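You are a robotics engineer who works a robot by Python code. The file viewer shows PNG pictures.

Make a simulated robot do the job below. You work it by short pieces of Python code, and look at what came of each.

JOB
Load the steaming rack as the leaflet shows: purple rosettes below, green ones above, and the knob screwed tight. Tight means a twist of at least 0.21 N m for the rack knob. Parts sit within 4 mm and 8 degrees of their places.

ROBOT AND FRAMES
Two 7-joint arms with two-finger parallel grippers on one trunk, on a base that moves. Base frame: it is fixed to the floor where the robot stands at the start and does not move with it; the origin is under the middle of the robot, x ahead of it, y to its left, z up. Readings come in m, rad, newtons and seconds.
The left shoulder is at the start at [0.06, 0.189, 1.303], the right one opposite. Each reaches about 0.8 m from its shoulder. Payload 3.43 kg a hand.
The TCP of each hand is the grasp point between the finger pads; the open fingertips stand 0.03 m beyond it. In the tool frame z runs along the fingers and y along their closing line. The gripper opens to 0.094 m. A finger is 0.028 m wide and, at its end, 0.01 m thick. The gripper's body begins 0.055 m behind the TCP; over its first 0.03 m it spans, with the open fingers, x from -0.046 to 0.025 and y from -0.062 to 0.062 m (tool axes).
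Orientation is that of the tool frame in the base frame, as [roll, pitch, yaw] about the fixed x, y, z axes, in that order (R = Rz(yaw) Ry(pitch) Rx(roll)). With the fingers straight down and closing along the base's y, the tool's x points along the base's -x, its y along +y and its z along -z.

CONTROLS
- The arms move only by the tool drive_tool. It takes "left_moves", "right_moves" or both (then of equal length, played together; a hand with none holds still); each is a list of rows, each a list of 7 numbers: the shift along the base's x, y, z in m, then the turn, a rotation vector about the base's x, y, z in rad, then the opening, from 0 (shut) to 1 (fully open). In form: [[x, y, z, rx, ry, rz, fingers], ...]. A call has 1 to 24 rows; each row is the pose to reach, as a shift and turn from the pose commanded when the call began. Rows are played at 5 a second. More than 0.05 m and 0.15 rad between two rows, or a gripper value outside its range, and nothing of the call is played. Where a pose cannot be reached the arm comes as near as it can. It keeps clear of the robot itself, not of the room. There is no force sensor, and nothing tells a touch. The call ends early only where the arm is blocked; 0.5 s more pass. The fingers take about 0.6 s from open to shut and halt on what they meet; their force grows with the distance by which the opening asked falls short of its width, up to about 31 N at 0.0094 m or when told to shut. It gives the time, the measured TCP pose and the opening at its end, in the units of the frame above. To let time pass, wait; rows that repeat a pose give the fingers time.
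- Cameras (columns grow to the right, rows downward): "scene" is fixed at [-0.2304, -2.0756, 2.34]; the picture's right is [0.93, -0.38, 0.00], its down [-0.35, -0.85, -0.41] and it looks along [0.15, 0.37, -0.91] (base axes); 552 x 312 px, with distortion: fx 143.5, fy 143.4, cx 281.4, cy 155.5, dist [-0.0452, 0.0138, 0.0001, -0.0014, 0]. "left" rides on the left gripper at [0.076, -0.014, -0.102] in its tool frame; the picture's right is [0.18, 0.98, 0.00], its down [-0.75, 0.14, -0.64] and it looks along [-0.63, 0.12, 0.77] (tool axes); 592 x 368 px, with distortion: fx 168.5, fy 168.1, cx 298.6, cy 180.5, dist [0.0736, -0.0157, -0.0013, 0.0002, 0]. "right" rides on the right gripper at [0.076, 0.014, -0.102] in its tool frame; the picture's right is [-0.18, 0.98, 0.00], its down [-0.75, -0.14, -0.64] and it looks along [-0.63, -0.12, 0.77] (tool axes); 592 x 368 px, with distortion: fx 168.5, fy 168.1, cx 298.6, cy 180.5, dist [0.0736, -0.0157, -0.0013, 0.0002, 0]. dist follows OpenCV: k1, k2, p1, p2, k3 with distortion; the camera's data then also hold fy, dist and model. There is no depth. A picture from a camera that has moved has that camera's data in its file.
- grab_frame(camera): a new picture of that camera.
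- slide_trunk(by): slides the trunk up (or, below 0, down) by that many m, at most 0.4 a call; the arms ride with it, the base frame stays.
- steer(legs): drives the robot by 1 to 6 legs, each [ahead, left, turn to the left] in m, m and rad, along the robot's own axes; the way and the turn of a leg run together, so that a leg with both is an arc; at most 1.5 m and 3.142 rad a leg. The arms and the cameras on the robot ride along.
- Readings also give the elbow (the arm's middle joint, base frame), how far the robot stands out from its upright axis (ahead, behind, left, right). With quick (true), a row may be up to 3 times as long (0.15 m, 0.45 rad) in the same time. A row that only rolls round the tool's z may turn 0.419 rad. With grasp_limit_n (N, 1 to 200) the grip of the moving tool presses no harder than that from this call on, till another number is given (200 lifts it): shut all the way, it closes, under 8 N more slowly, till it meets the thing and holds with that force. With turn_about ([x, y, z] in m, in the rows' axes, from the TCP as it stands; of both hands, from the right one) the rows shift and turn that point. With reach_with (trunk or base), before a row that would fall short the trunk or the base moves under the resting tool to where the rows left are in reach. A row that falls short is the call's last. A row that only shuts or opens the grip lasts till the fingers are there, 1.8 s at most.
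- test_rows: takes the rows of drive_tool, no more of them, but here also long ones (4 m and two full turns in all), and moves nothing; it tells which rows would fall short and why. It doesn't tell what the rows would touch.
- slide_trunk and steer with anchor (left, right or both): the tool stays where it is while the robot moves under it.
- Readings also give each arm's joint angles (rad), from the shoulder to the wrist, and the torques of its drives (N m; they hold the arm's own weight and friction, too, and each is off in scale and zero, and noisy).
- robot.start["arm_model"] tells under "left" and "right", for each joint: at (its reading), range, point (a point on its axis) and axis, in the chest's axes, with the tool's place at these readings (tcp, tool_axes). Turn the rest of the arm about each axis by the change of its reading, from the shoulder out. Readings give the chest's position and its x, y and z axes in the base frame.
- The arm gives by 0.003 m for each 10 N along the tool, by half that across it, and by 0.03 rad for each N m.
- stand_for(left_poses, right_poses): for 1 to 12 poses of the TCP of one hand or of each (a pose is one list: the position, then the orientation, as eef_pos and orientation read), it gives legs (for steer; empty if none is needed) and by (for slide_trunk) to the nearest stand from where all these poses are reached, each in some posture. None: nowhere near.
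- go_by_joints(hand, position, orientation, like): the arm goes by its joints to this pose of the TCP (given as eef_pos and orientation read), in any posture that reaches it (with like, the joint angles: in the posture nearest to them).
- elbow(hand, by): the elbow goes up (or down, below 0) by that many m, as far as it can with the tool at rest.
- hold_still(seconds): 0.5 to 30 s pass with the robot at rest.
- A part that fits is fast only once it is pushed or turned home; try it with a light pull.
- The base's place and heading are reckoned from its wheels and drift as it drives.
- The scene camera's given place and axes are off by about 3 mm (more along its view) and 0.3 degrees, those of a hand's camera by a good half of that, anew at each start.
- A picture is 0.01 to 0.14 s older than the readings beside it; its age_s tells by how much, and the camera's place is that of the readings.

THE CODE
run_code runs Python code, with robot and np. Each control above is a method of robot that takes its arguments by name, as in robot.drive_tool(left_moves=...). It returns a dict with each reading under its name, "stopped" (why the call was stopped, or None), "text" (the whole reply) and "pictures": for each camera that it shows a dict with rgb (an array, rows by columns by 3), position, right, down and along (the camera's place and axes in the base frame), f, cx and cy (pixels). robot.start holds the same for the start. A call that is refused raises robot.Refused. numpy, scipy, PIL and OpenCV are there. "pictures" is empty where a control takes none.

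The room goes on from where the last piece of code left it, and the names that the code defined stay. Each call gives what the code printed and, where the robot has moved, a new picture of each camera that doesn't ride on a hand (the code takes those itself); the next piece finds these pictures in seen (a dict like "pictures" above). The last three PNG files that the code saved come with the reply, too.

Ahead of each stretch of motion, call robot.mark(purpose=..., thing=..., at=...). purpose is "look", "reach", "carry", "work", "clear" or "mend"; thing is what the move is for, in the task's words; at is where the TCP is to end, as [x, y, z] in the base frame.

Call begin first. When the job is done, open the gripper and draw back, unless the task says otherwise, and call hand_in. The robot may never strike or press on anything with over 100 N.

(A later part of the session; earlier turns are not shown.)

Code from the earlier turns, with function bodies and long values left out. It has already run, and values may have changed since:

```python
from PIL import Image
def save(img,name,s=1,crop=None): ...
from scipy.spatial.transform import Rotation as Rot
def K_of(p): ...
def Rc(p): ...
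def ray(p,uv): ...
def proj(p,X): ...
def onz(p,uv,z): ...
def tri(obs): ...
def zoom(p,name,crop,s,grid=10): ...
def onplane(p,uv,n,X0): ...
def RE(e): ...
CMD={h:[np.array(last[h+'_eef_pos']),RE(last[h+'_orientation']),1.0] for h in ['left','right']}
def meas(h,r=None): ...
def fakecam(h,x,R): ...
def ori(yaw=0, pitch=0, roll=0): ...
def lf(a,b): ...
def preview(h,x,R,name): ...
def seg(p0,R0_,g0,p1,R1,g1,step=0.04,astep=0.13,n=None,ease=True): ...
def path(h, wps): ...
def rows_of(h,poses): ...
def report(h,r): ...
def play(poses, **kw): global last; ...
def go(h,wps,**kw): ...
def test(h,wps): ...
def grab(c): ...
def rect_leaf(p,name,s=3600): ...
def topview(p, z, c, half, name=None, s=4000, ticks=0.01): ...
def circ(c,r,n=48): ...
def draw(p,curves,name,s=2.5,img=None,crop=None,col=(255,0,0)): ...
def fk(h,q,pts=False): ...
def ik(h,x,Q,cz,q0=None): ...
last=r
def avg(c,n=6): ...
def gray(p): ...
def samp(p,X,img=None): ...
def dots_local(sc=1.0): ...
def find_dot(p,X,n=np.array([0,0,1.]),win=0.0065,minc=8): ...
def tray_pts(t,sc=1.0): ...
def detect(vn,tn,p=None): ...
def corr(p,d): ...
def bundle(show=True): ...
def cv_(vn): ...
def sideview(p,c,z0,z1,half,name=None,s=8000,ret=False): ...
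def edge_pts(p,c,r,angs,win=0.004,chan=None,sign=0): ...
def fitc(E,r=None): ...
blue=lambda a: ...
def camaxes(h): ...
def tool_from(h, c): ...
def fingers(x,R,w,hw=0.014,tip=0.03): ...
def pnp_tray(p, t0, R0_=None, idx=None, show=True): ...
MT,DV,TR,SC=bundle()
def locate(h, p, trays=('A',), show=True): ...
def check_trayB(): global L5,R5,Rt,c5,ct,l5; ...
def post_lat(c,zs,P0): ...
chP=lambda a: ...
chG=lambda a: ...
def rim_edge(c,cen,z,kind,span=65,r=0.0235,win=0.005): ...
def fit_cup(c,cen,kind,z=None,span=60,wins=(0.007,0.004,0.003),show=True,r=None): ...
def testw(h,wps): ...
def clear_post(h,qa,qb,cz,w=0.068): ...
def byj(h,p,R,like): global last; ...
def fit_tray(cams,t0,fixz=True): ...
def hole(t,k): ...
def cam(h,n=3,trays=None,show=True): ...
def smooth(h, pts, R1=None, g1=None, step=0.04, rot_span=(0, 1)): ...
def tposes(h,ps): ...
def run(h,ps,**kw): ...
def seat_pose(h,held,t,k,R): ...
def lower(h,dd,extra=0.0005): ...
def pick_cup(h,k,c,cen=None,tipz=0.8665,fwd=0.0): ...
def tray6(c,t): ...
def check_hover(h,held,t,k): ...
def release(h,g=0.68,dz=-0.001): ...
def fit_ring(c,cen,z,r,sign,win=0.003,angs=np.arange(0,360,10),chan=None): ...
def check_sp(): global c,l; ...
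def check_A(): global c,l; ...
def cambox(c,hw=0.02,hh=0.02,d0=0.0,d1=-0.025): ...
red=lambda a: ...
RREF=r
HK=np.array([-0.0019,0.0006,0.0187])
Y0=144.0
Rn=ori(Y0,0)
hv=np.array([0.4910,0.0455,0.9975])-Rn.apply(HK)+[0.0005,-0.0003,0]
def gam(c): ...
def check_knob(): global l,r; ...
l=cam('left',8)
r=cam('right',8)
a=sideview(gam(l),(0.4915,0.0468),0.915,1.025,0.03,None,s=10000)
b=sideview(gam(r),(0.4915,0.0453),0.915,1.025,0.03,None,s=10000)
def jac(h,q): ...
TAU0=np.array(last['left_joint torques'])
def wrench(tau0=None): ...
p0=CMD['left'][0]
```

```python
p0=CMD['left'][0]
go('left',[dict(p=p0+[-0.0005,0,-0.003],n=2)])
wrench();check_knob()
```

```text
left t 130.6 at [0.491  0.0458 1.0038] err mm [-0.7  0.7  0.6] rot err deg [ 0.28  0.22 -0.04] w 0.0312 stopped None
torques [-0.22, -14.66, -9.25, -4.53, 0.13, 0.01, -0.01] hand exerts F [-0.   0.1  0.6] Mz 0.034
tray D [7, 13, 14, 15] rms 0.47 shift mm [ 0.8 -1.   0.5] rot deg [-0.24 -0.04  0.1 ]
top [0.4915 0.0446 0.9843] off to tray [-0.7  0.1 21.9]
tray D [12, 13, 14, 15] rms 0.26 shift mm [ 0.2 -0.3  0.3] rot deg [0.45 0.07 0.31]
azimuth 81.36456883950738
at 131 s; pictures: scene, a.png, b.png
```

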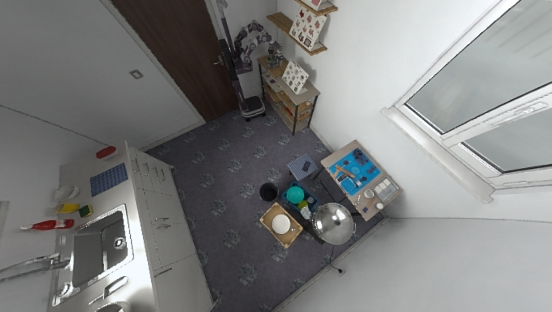

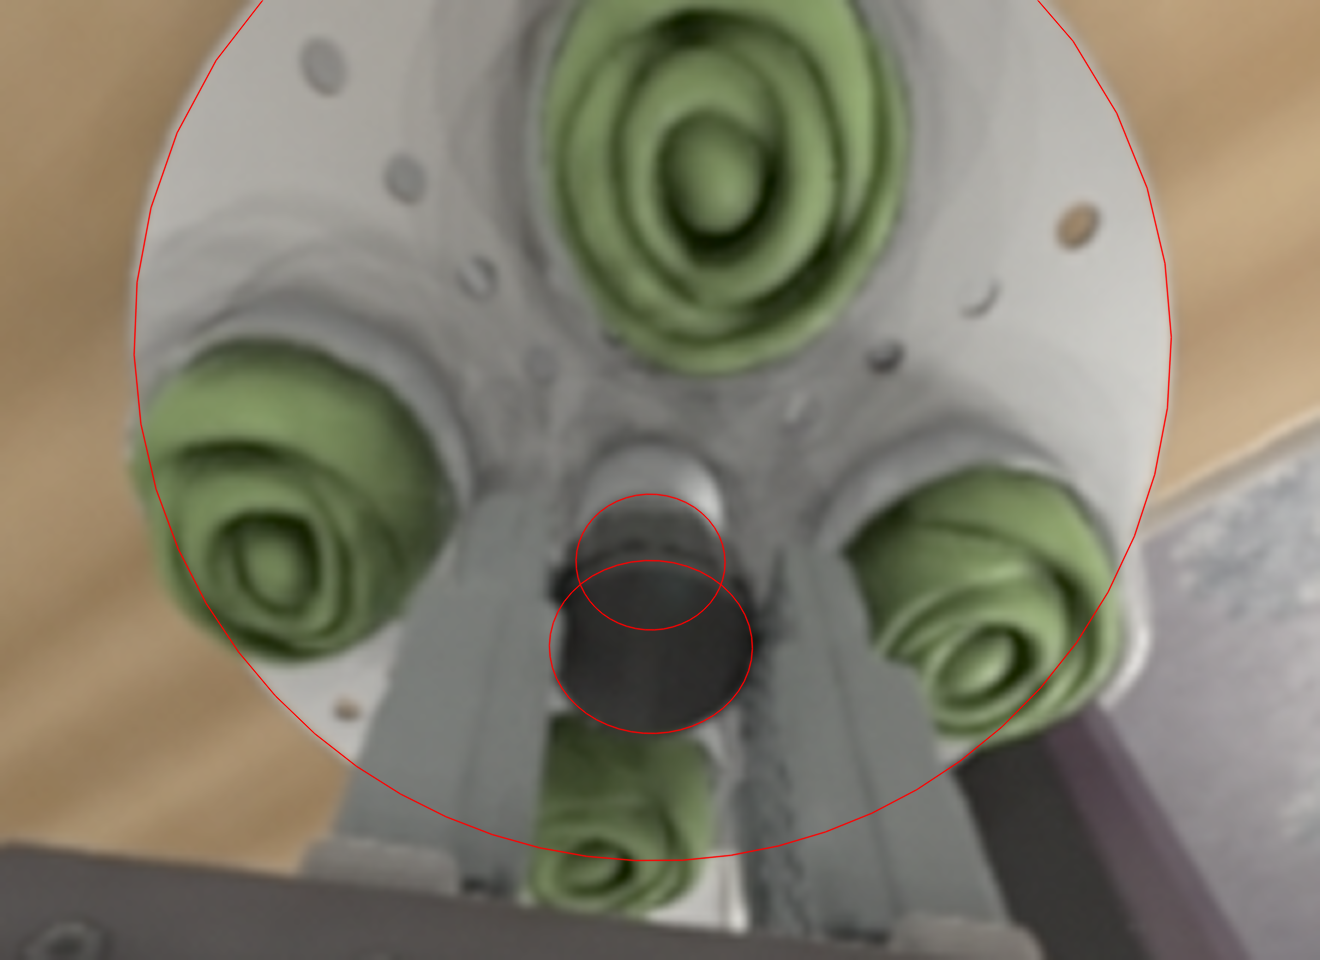

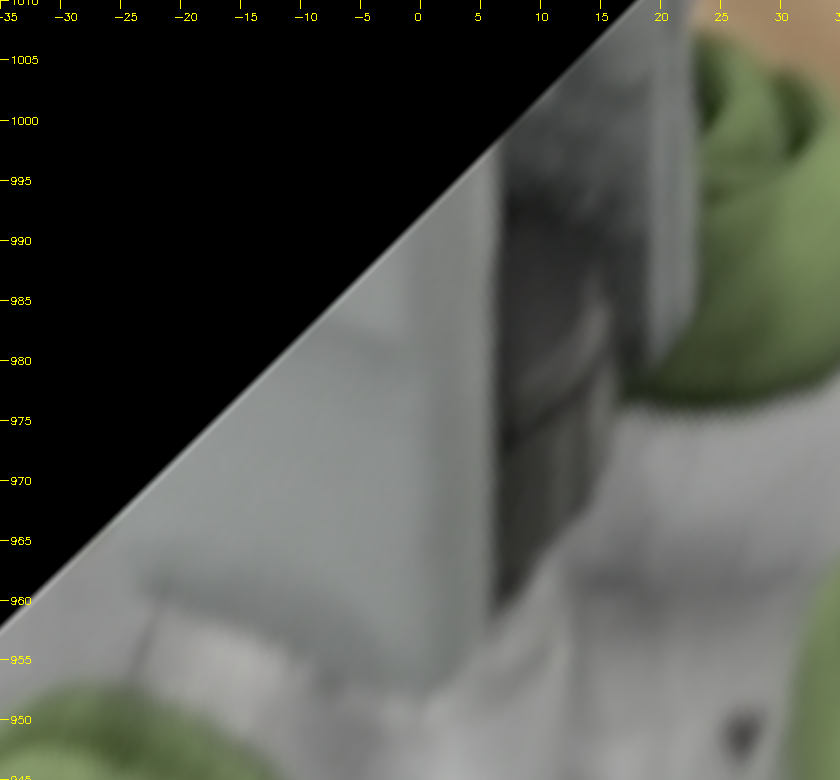

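```python
p0=CMD['left'][0]
go('left',[dict(p=p0+[0,0,-0.002],n=1)])
wrench();check_knob()
```

```text
left t 131.2 at [0.4919 0.0463 1.0027] err mm [0.2 1.2 1.5] rot err deg [ 0.11 -0.01  0.02] w 0.0312 stopped None
torques [-0.28, -13.24, -7.79, -3.21, 0.08, 0.39, 0.02] hand exerts F [-1.7  1.  -2. ] Mz 0.059
tray D [7, 13, 14, 15] rms 0.52 shift mm [-1.6 -0.2  0.9] rot deg [-0.5  -0.08  0.23]
top [0.489  0.0454 0.9828] off to tray [-0.7  0.1 20. ]
tray D [12, 13, 14, 15] rms 0.28 shift mm [-0.2 -0.2  0.4] rot deg [0.52 0.08 0.52]
azimuth 81.49290191655572
at 131 s; pictures: scene, a.png, b.png
```

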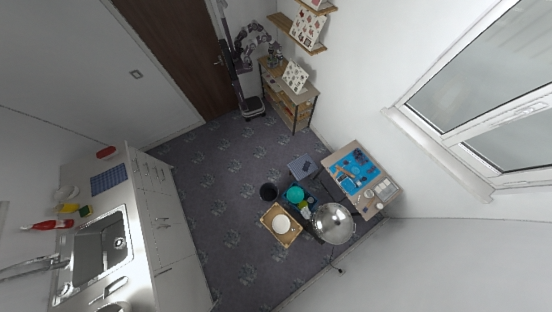

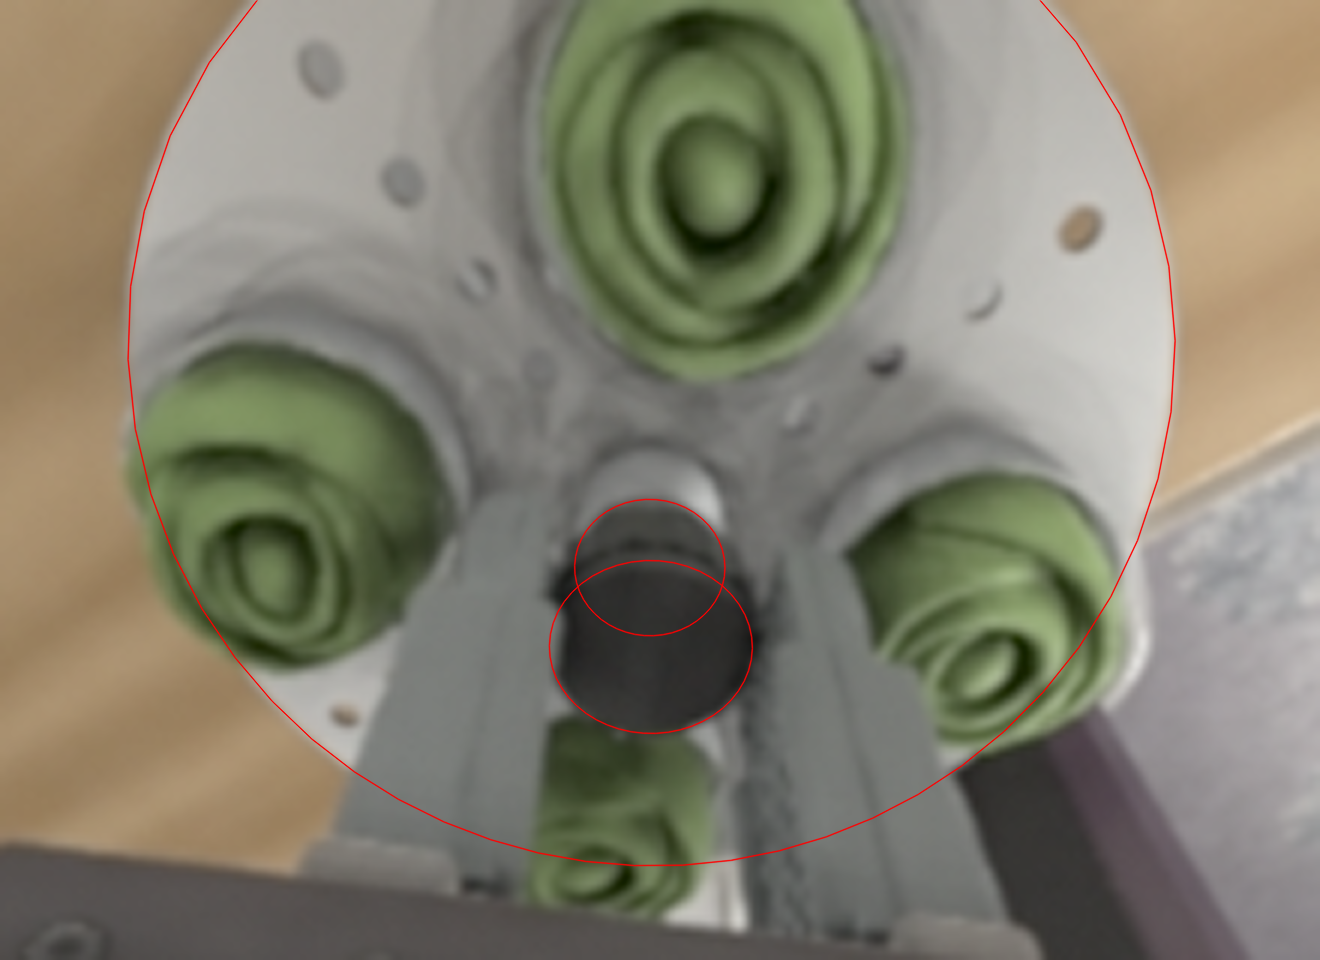

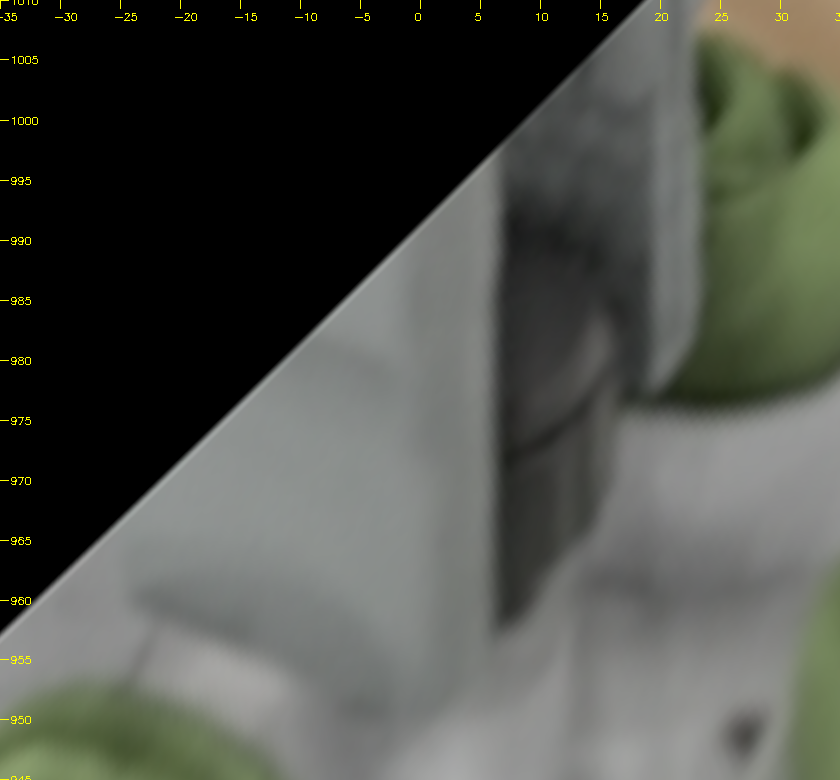

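```python
import inspect
check_knob(); wrench()
save(gam(r)['rgb'] if isinstance(gam(r),dict) else gam(r),'c.png') if False else None
```

```text
tray D [7, 13, 14, 15] rms 0.52 shift mm [-1.6 -0.2  0.9] rot deg [-0.49 -0.08  0.23]
top [0.489  0.0454 0.9828] off to tray [-0.7  0.1 20. ]
tray D [12, 13, 14, 15] rms 0.28 shift mm [-0.2 -0.2  0.4] rot deg [0.52 0.08 0.54]
azimuth 81.49475229401725
torques [-0.28, -13.24, -7.79, -3.21, 0.08, 0.39, 0.02] hand exerts F [-1.7  1.  -2. ] Mz 0.059
at 131 s; pictures: a.png, b.png
```

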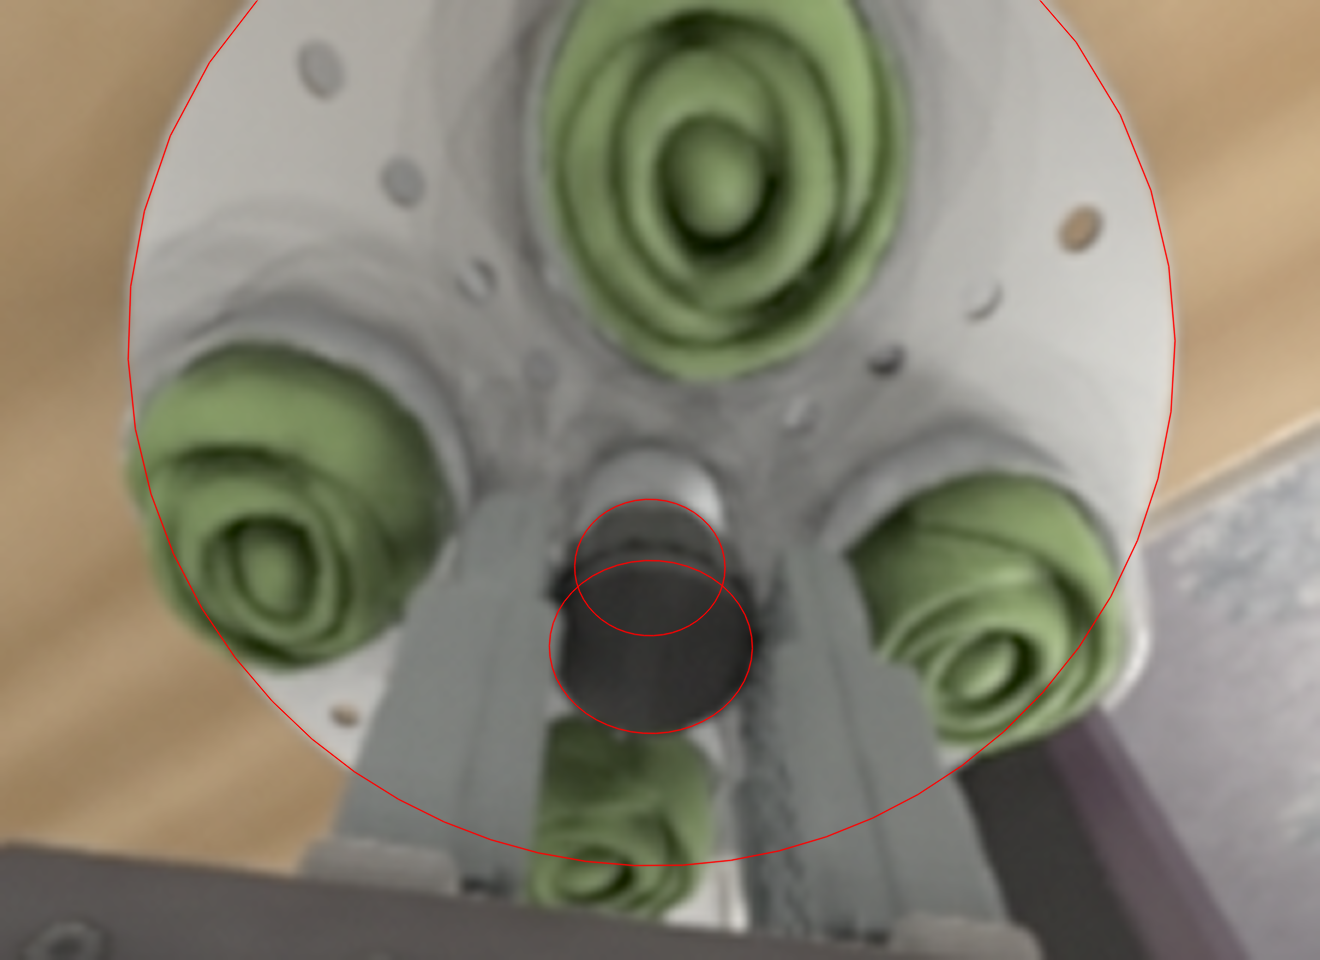

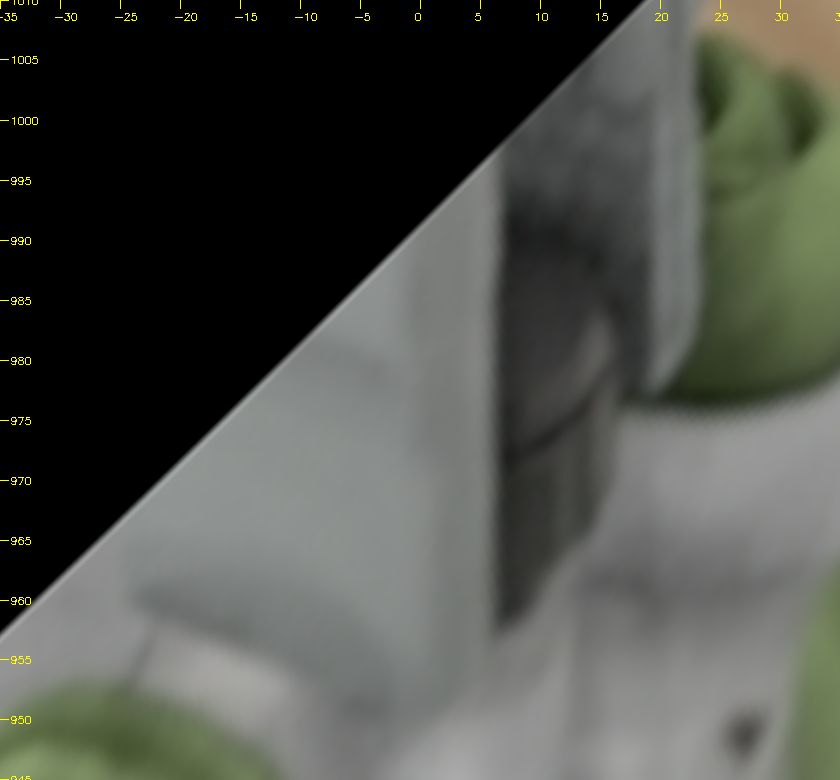

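```python
THING='rack knob'
OFF=np.array([-0.0015,0.0001,0.0])
YAW=144.0
AX=CMD['left'][0]+CMD['left'][1].apply(OFF)+[0.0003,-0.0002,0]
print(AX)
def screw(y1,z1,step=0.3,ax=None,off=None,**kw):
    global YAW
    ax=AX if ax is None else ax; off=OFF if off is None else off
    p0,R0,g=CMD['left'];a0=p0+R0.apply(off)
    n=max(1,int(np.ceil(abs(np.radians(y1-YAW))/step)));ps=[]
    for k in range(1,n+1):
        t=k/n;R=ori(YAW+(y1-YAW)*t,0);s=min(1,3*t)
        a=np.r_[a0[:2]+(ax[:2]-a0[:2])*s,p0[2]+(z1-p0[2])*t]
        ps.append((a-R.apply(off),R,g))
    r_=run('left',ps,**kw);YAW=y1;return r_
robot.mark(purpose='work',thing='rack knob',at=[0.4912,0.0458,1.000])
try:
    screw(9.5,1.0001,0.27)
except robot.Refused as e:
    print('refused',e); screw(9.5,1.0001,0.14)
wrench();check_knob();print(last['left_joint angles'])
```

```text
[0.4907175  0.04566939 1.0012    ]
left t 133.4 at [0.4909 0.0453 1.0022] err mm [ 1.6 -0.   2.1] rot err deg [-0.01 -0.12 -0.18] w 0.0309 stopped None
torques [-0.94, -12.87, -8.65, -3.87, 0.42, 0.26, -0.02] hand exerts F [-1.7 -1.6 -0.7] Mz 0.03
tray D [2, 3, 5, 6, 7, 12, 14, 15] rms 0.37 shift mm [0.4 0.1 0.8] rot deg [-0.66  0.9  -1.23]
top [0.4913 0.0457 0.9819] off to tray [-0.4  0.  19.2]
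tray D [12, 13, 14, 15] rms 0.28 shift mm [ 0.2 -0.4  0.3] rot deg [0.58 0.09 0.45]
azimuth 81.35197987138858
[-0.323, 0.742, 0.183, 1.548, -0.002, 0.663, 0.485]
at 133 s; pictures: scene, a.png, b.png
```

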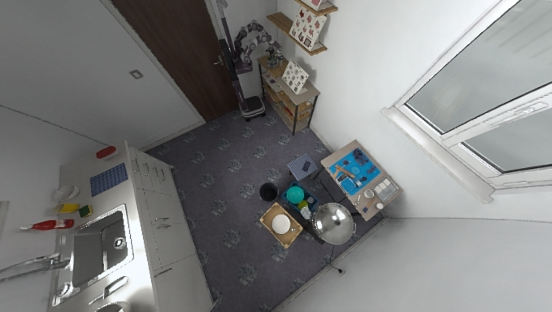

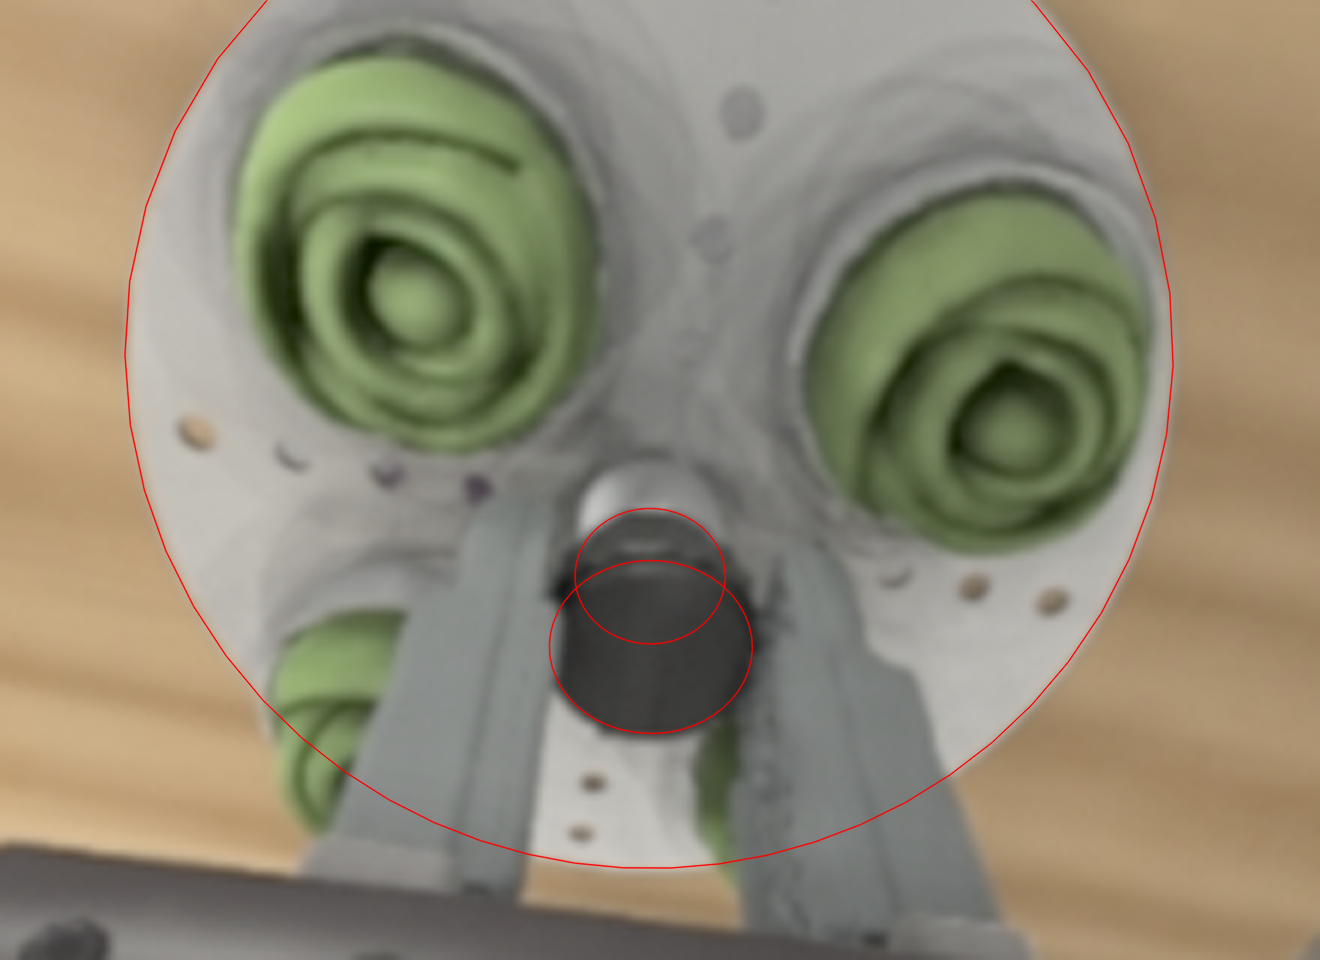

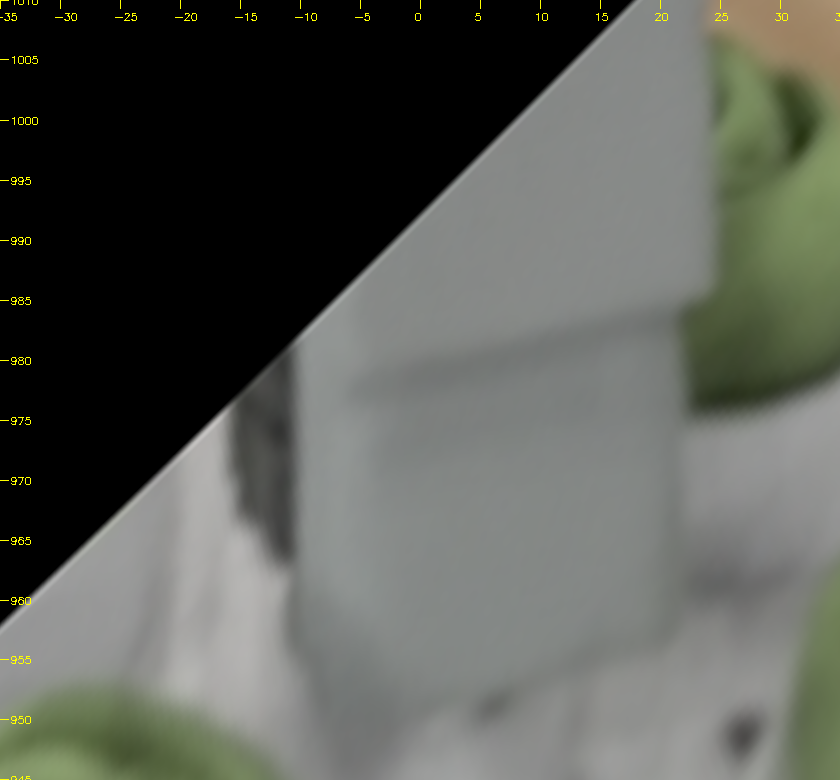

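```python
AX[:2]+=[0.0003,0.0002]
screw(-170.5,0.9990,0.27)
wrench();check_knob();print(last['left_joint angles'])
```

```text
left t 136.3 at [0.4921 0.0462 1.0017] err mm [-0.4 -0.   2.7] rot err deg [-0.01 -0.12 -0.1 ] w 0.0308 stopped None
torques [0.08, -11.66, -6.92, -2.52, 0.17, 0.55, -0.06] hand exerts F [-2.6  0.7 -4.1] Mz -0.007
tray D [2, 5, 6, 7, 10, 11, 14, 15] rms 0.42 shift mm [-1.5  1.3  0.6] rot deg [ 0.32 -0.83  0.02]
top [0.4901 0.0467 0.9811] off to tray [ 0.4 -0.2 18.6]
tray D [12, 13, 14, 15] rms 0.24 shift mm [-0.  -0.3  0.3] rot deg [0.51 0.08 0.36]
azimuth 81.39106680366008
[-0.318, 0.731, 0.222, 1.51, -0.002, 0.675, -2.658]
at 136 s; pictures: scene, a.png, b.png
```

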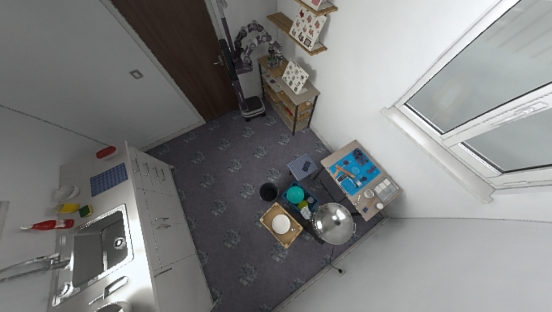

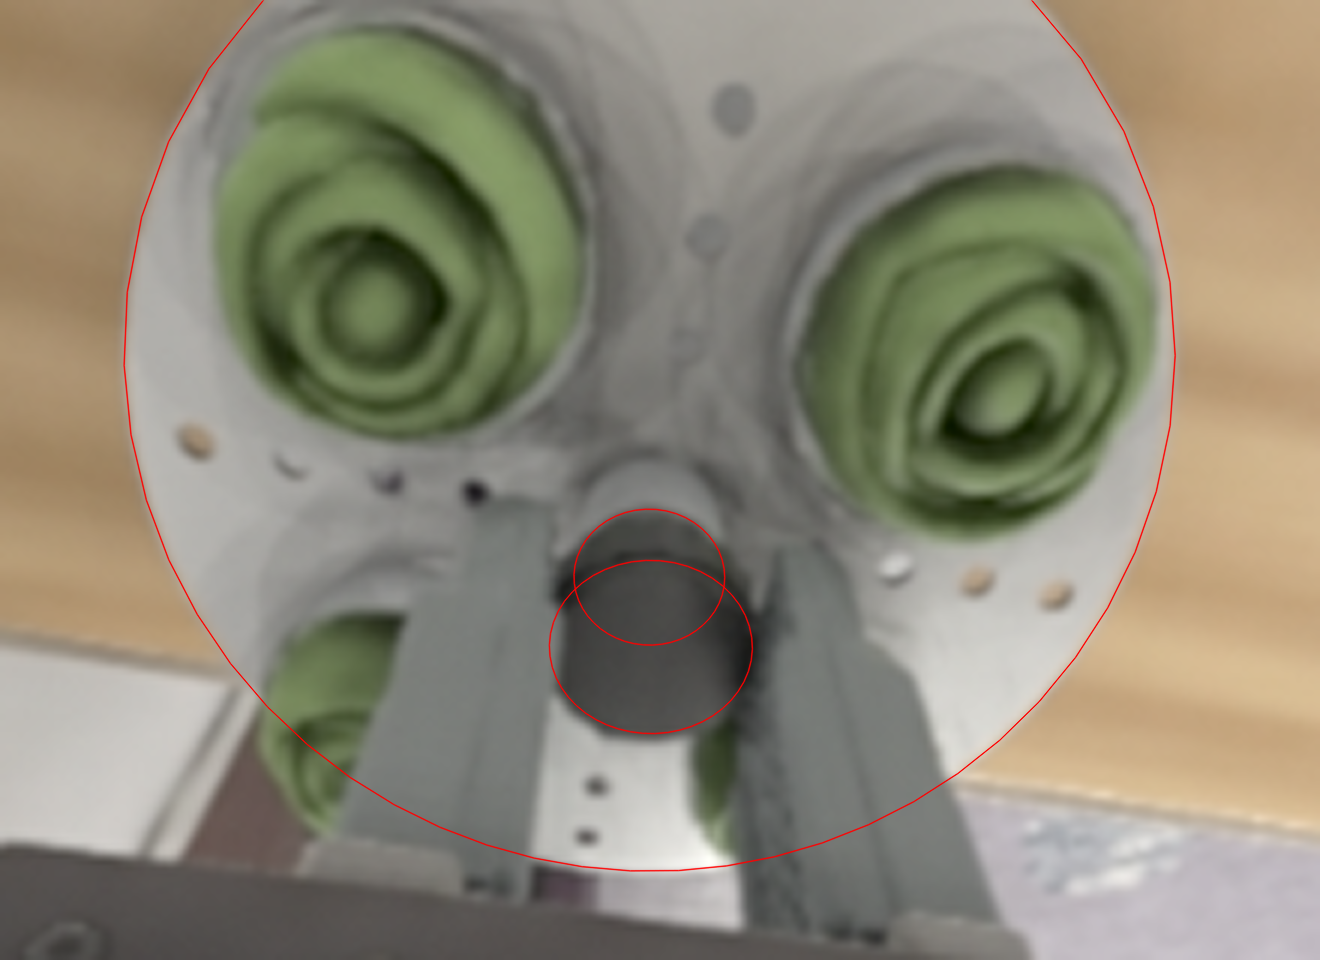

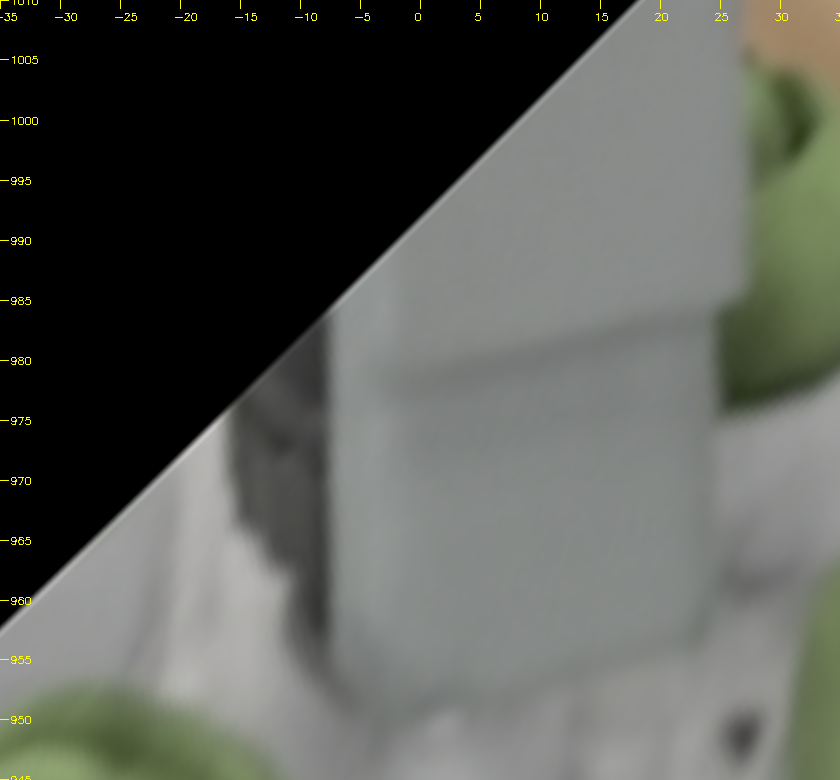

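```python
AX=np.array([0.4913,0.0458,0.0]);OFF=np.zeros(3)
def regrip(y1,z1,lim,g=0.42,zl=1.0165):
    global YAW
    p,R,_=CMD['left']
    ps=[(p,R,g)]
    up=np.r_[AX[:2],zl]
    ps+=[(np.r_[(p[:2]+AX[:2])/2,p[2]+0.009],R,g),(up,ori(YAW+4,0),g)]
    y0=YAW+4;y2=y1-4;n=int(np.ceil(np.radians(y2-y0)/0.39))
    ps+=[(up,ori(y0+(y2-y0)*k/n,0),g) for k in range(1,n+1)]
    R1=ori(y1,0);dn=np.r_[AX[:2],z1]
    ps+=[(up-[0,0,0.003],R1,g),(dn+[0,0,0.004],R1,g),(dn,R1,g),(dn,R1,0.0)]
    print(len(ps))
    r_=run('left',ps,grasp_limit_n=lim);YAW=y1;return r_
robot.mark(purpose='reach',thing='rack knob',at=[0.4913,0.0458,0.999])
regrip(99.5,0.9985,12)
wrench();print(last['left_joint angles'])
l=cam('left',4);r=cam('right',6);c2,R2_=tray6(r,'D');ct,Rt=tray6(l,'D')
zoom(gam(l),'a.png',(190,50,410,210),6)
A=sideview(gam(r),c2,0.935,0.995,0.025,s=12000);B=sideview(gam(RREF),c2,0.935,0.995,0.025,s=12000)
Image.fromarray(np.hstack([A,B])).save('b.png')
```

```text
19
left hand would fall short: row 12, 13, 14, 15, 16, 17, 18, 19 (row 12: joint 7 at its end (1 is at the shoulder); short by 0.001 m and 2.409 rad; another posture of the arm reaches the last pose; with reach_with the robot looks for a place from which the rows are in reach)
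Traceback (most recent call last):
  File "code86", line 15, in <module>
    regrip(99.5,0.9985,12)
    ~~~~~~^^^^^^^^^^^^^^^^
  File "code86", line 13, in regrip
    r_=run('left',ps,grasp_limit_n=lim);YAW=y1;return r_
  File "code36", line 26, in run
    if not tposes(h,ps): raise RuntimeError('not in reach')
                         ^^^^^^^^^^^^^^^^^^^^^^^^^^^^^^^^^^
RuntimeError: not in reach
at 136 s; pictures: scene
```

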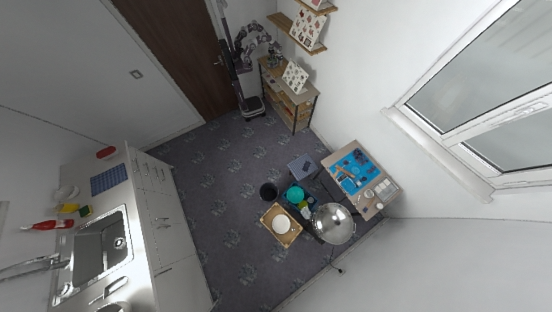

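```python
def rows_of(h,poses):
    p,R,g=CMD[h];out=[];prev=np.zeros(3)
    for q,Q,gg in poses:
        v=(Q*R.inv()).as_rotvec();a=np.linalg.norm(v)
        if a>1e-6:
            w=v*(1-2*np.pi/a)
            if np.linalg.norm(w-prev)<np.linalg.norm(v-prev): v=w
        prev=v;out.append([*(q-p).tolist(),*v.tolist(),float(np.clip(gg,0,1))])
    return out
regrip(99.5,0.9985,12)
wrench();print(last['left_joint angles'])
l=cam('left',4);r=cam('right',6);c2,R2_=tray6(r,'D');ct,Rt=tray6(l,'D')
zoom(gam(l),'a.png',(190,50,410,210),6)
A=sideview(gam(r),c2,0.935,0.995,0.025,s=12000);B=sideview(gam(RREF),c2,0.935,0.995,0.025,s=12000)
Image.fromarray(np.hstack([A,B])).save('b.png')
```

```text
19
left t 141.3 at [0.4909 0.0467 0.9989] err mm [-0.4  0.9  0.4] rot err deg [0.33 0.09 0.06] w 0.0305 stopped None
torques [-0.19, -14.5, -9.75, -4.65, 0.05, 0.05, 0.0] hand exerts F [-0.   0.6  1.6] Mz 0.04
[-0.321, 0.73, 0.269, 1.478, -0.005, 0.667, 2.065]
tray D [12, 13, 14, 15] rms 0.27 shift mm [ 0.1 -0.2  0.4] rot deg [0.37 0.06 0.27]
tray D [0, 2, 3, 6, 7, 10, 11] rms 0.35 shift mm [-0.1  0.5  2.1] rot deg [-0.66  0.33  0.33]
azimuth 81.35936500948448
azimuth 81.2446843680989
at 141 s; pictures: scene, a.png, b.png
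```

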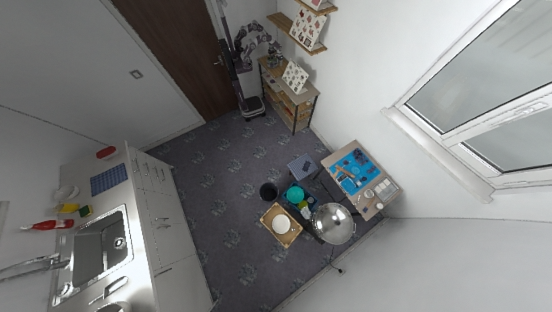

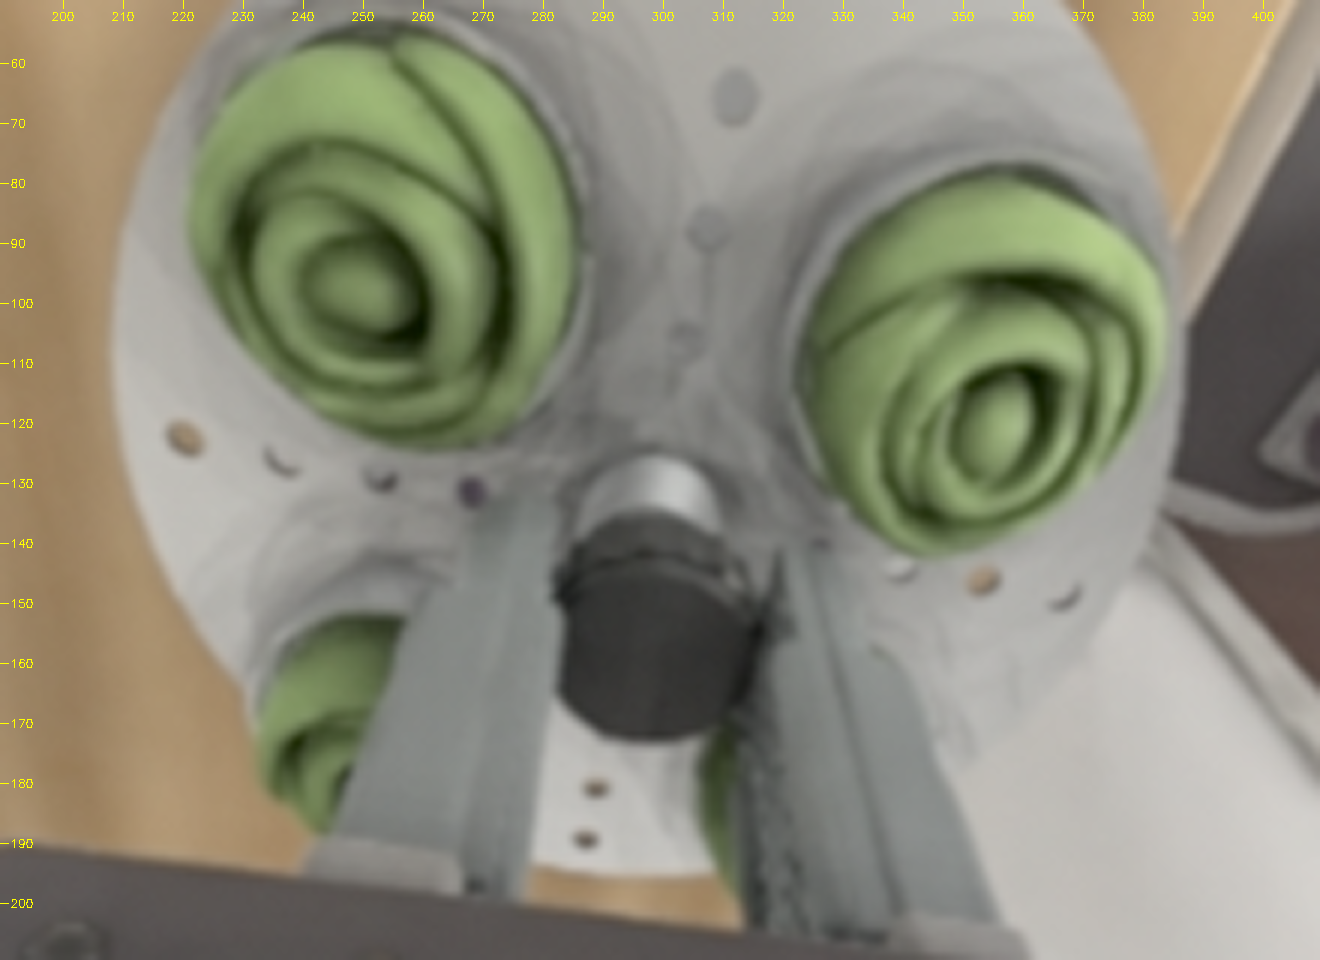

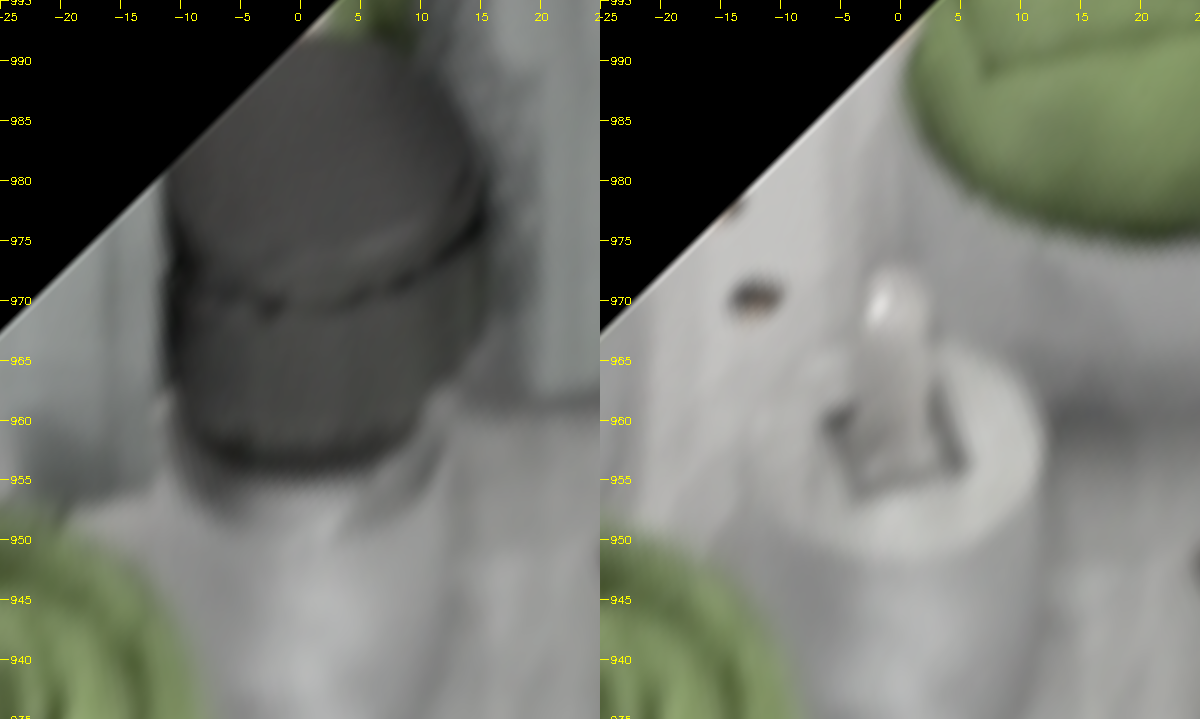

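```python
import io,contextlib
def quiet(f,*a,**k):
    with contextlib.redirect_stdout(io.StringIO()): return f(*a,**k)
def tray_yaw():
    global r
    r=cam('right',2);c2,R2_=quiet(tray6,r,'D');return np.degrees((R2_*Rot.from_euler('z',-TR['D'][3])).as_rotvec()[2]),c2
Y0,_=tray_yaw();print(Y0)
def feel(yend,dz0=0.0,inc=30,thr=-0.12,**kw):
    first=True
    while YAW>yend+1e-6:
        y1=max(yend,YAW-inc);z=CMD['left'][0][2]-0.00125*(YAW-y1)/360-(dz0 if first else 0);first=False
        r_=quiet(screw,y1,z,0.27,**kw);w=quiet(wrench);ty,c2=tray_yaw();x,R=meas('left',last)
        t7=last['left_joint torques'][6]
        print('yaw',y1,'t',last['time'],'z',x[2],'t7',t7,'F',np.round(w[:3],1),'Mz',round(w[5],3),'roterr',np.round(np.degrees((R*CMD['left'][1].inv()).as_rotvec()[2]),2),'w',last['left_gripper_width'],'tray',round(ty-Y0,2),np.round(c2,4))
        if r_['stopped'] or t7<thr or abs(ty-Y0)>1.5: break
robot.mark(purpose='work',thing='rack knob',at=[0.4913,0.0458,0.998])
feel(-170.5,dz0=0.002,grasp_limit_n=11)
l=cam('left',4);zoom(gam(l),'a.png',(190,50,410,210),6)
```

```text
0.27540519021678606
yaw 69.5 t 142.1 z 0.9988 t7 -0.04 F [-1.   0.5 -3.6] Mz 0.002 roterr -0.2 w 0.0305 tray 0.33 [0.4912 0.0456 0.9414]
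yaw 39.5 t 143.0 z 0.9987 t7 -0.02 F [-0.3  0.3 -0.8] Mz 0.024 roterr -0.1 w 0.0305 tray 0.16 [0.4913 0.0453 0.9417]
yaw 9.5 t 144.0 z 0.9986 t7 -0.06 F [-0.  -0.3 -1.6] Mz -0.009 roterr 0.05 w 0.0305 tray 0.18 [0.4913 0.0453 0.9417]
yaw -20.5 t 144.8 z 0.9985 t7 -0.05 F [-0.1 -0.2 -1.2] Mz 0.003 roterr -0.05 w 0.0305 tray 0.08 [0.4914 0.0453 0.9417]
yaw -50.5 t 145.6 z 0.9984 t7 -0.03 F [ 0.7  1.7 -0.4] Mz 0.026 roterr -0.07 w 0.0305 tray 0.1 [0.4908 0.0444 0.9409]
yaw -80.5 t 146.3 z 0.9991 t7 -0.06 F [ 0.7  0.1 -2.4] Mz -0.018 roterr 0.19 w 0.0305 tray -0.15 [0.4901 0.0452 0.9414]
yaw -110.5 t 147.1 z 0.9991 t7 -0.02 F [ 0.6  0.3 -2.3] Mz 0.019 roterr -0.0 w 0.0305 tray 0.18 [0.4899 0.0456 0.9409]
yaw -140.5 t 147.9 z 0.999 t7 0.0 F [-0.9  0.6 -2.8] Mz 0.047 roterr 0.09 w 0.0305 tray -0.07 [0.4904 0.0451 0.9413]
yaw -170.5 t 148.7 z 0.9989 t7 0.01 F [-2.5  1.1 -2.2] Mz 0.058 roterr -0.05 w 0.0305 tray 0.05 [0.49   0.0452 0.9414]
at 149 s; pictures: scene, a.png
```

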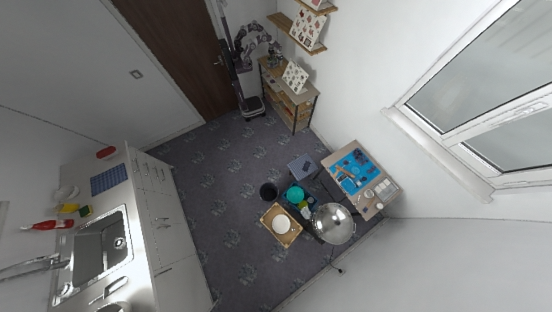

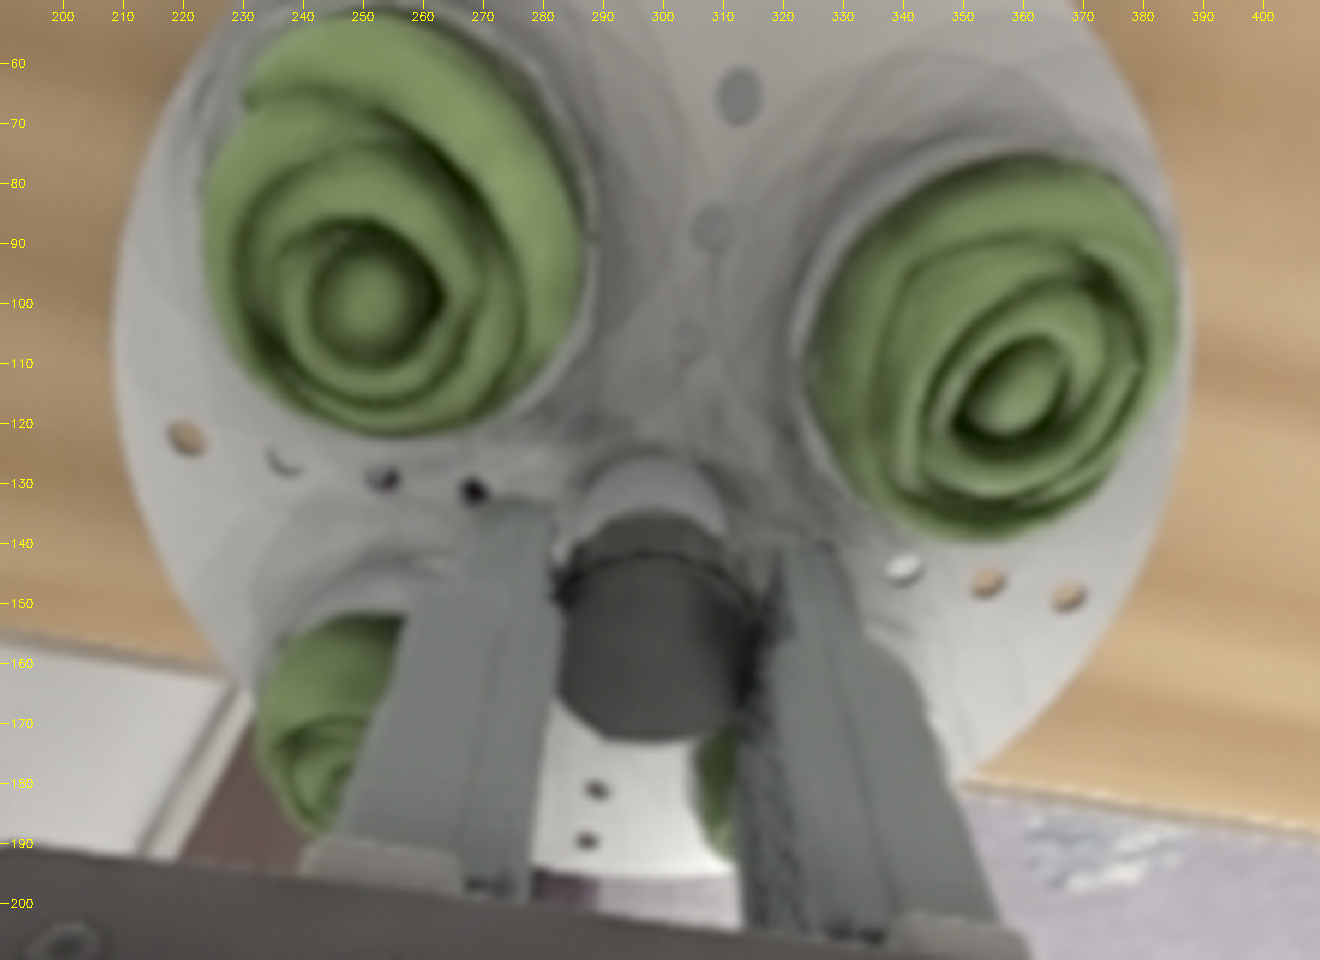

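```python
print({k:v for k,v in last.items() if k not in('pictures','text')})
l=cam('left',8);x,R=tool_from('left',l);ct,Rt=tray6(l,'D');print('tool-tray mm',np.round((x-ct)*1000,2),x)
r=cam('right',8);c2,R2_=tray6(r,'D');print(r['position'],RREF['position'])
A=sideview(gam(r),c2,0.935,0.995,0.025,s=12000);B=sideview(gam(RREF),c2,0.935,0.995,0.025,s=12000)
Image.fromarray(np.hstack([A,B])).save('b.png')
u=proj(r,np.array([c2]))[0];print(u)
d=np.clip(128+3*(r['rgb'].astype(float)/r['rgb'].mean()*RREF['rgb'].mean()-RREF['rgb'].astype(float)),0,255).astype(np.uint8)
save(np.vstack([r['rgb'],d]),'c.png',2)
```

```text
{'stopped': None, 'time': 148.7, 'left_eef_pos': [0.4905, 0.0473, 0.9989], 'left_orientation': [-3.141, 0.004, 0.165], 'left_gripper_width': 0.0305, 'left_joint angles': [-0.319, 0.71, 0.312, 1.45, 0.002, 0.67, -2.658], 'left_joint torques': [0.1, -13.34, -7.66, -2.58, 0.14, 0.5, 0.01], 'left_elbow': [0.3038, 0.1097, 1.3929], 'right_eef_pos': [0.5356, -0.1619, 1.0186], 'right_orientation': [3.141, 0.0, -2.881], 'right_gripper_width': 0.0625, 'right_joint angles': [-0.058, 0.689, 0.37, 1.29, 0.002, 0.789, -0.204], 'right_joint torques': [0.16, -11.94, -9.85, -3.15, 0.0, 0.01, 0.03], 'right_elbow': [0.3162, -0.1736, 1.3896], "left joints allow a turn about the tool's z of": [0.349, -5.585], 'trunk travel left (down, up)': [-0.793, 0.197], 'robot x, y, heading': [-0.0015, -0.0004, -0.002], 'stands out': [0.593, 0.23, 0.271, 0.259], 'chest position': [0.0028, -0.0009, 1.2212], 'chest axes': [[1.0, 0.0, -0.0025], [0.0, 1.0, 0.0006], [0.0025, -0.0006, 1.0]]}
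tray D [5, 7, 10, 11, 14, 15] rms 0.15 shift mm [ 0.4 -2.6  0.5] rot deg [ 1.58 -0.69 -0.69]
tool-tray mm [ 0.16  1.38 53.99] [0.49189607 0.04436756 0.99593043]
tray D [12, 13, 14, 15] rms 0.27 shift mm [-1.3 -0.4  0. ] rot deg [0.47 0.08 0.34]
[ 0.45773296 -0.16828833  1.12180866] [ 0.45863468 -0.16738901  1.12110794]
azimuth 81.39917361098897
azimuth 81.601048797932
525.0243281965027
at 149 s; pictures: b.png, c.png
```

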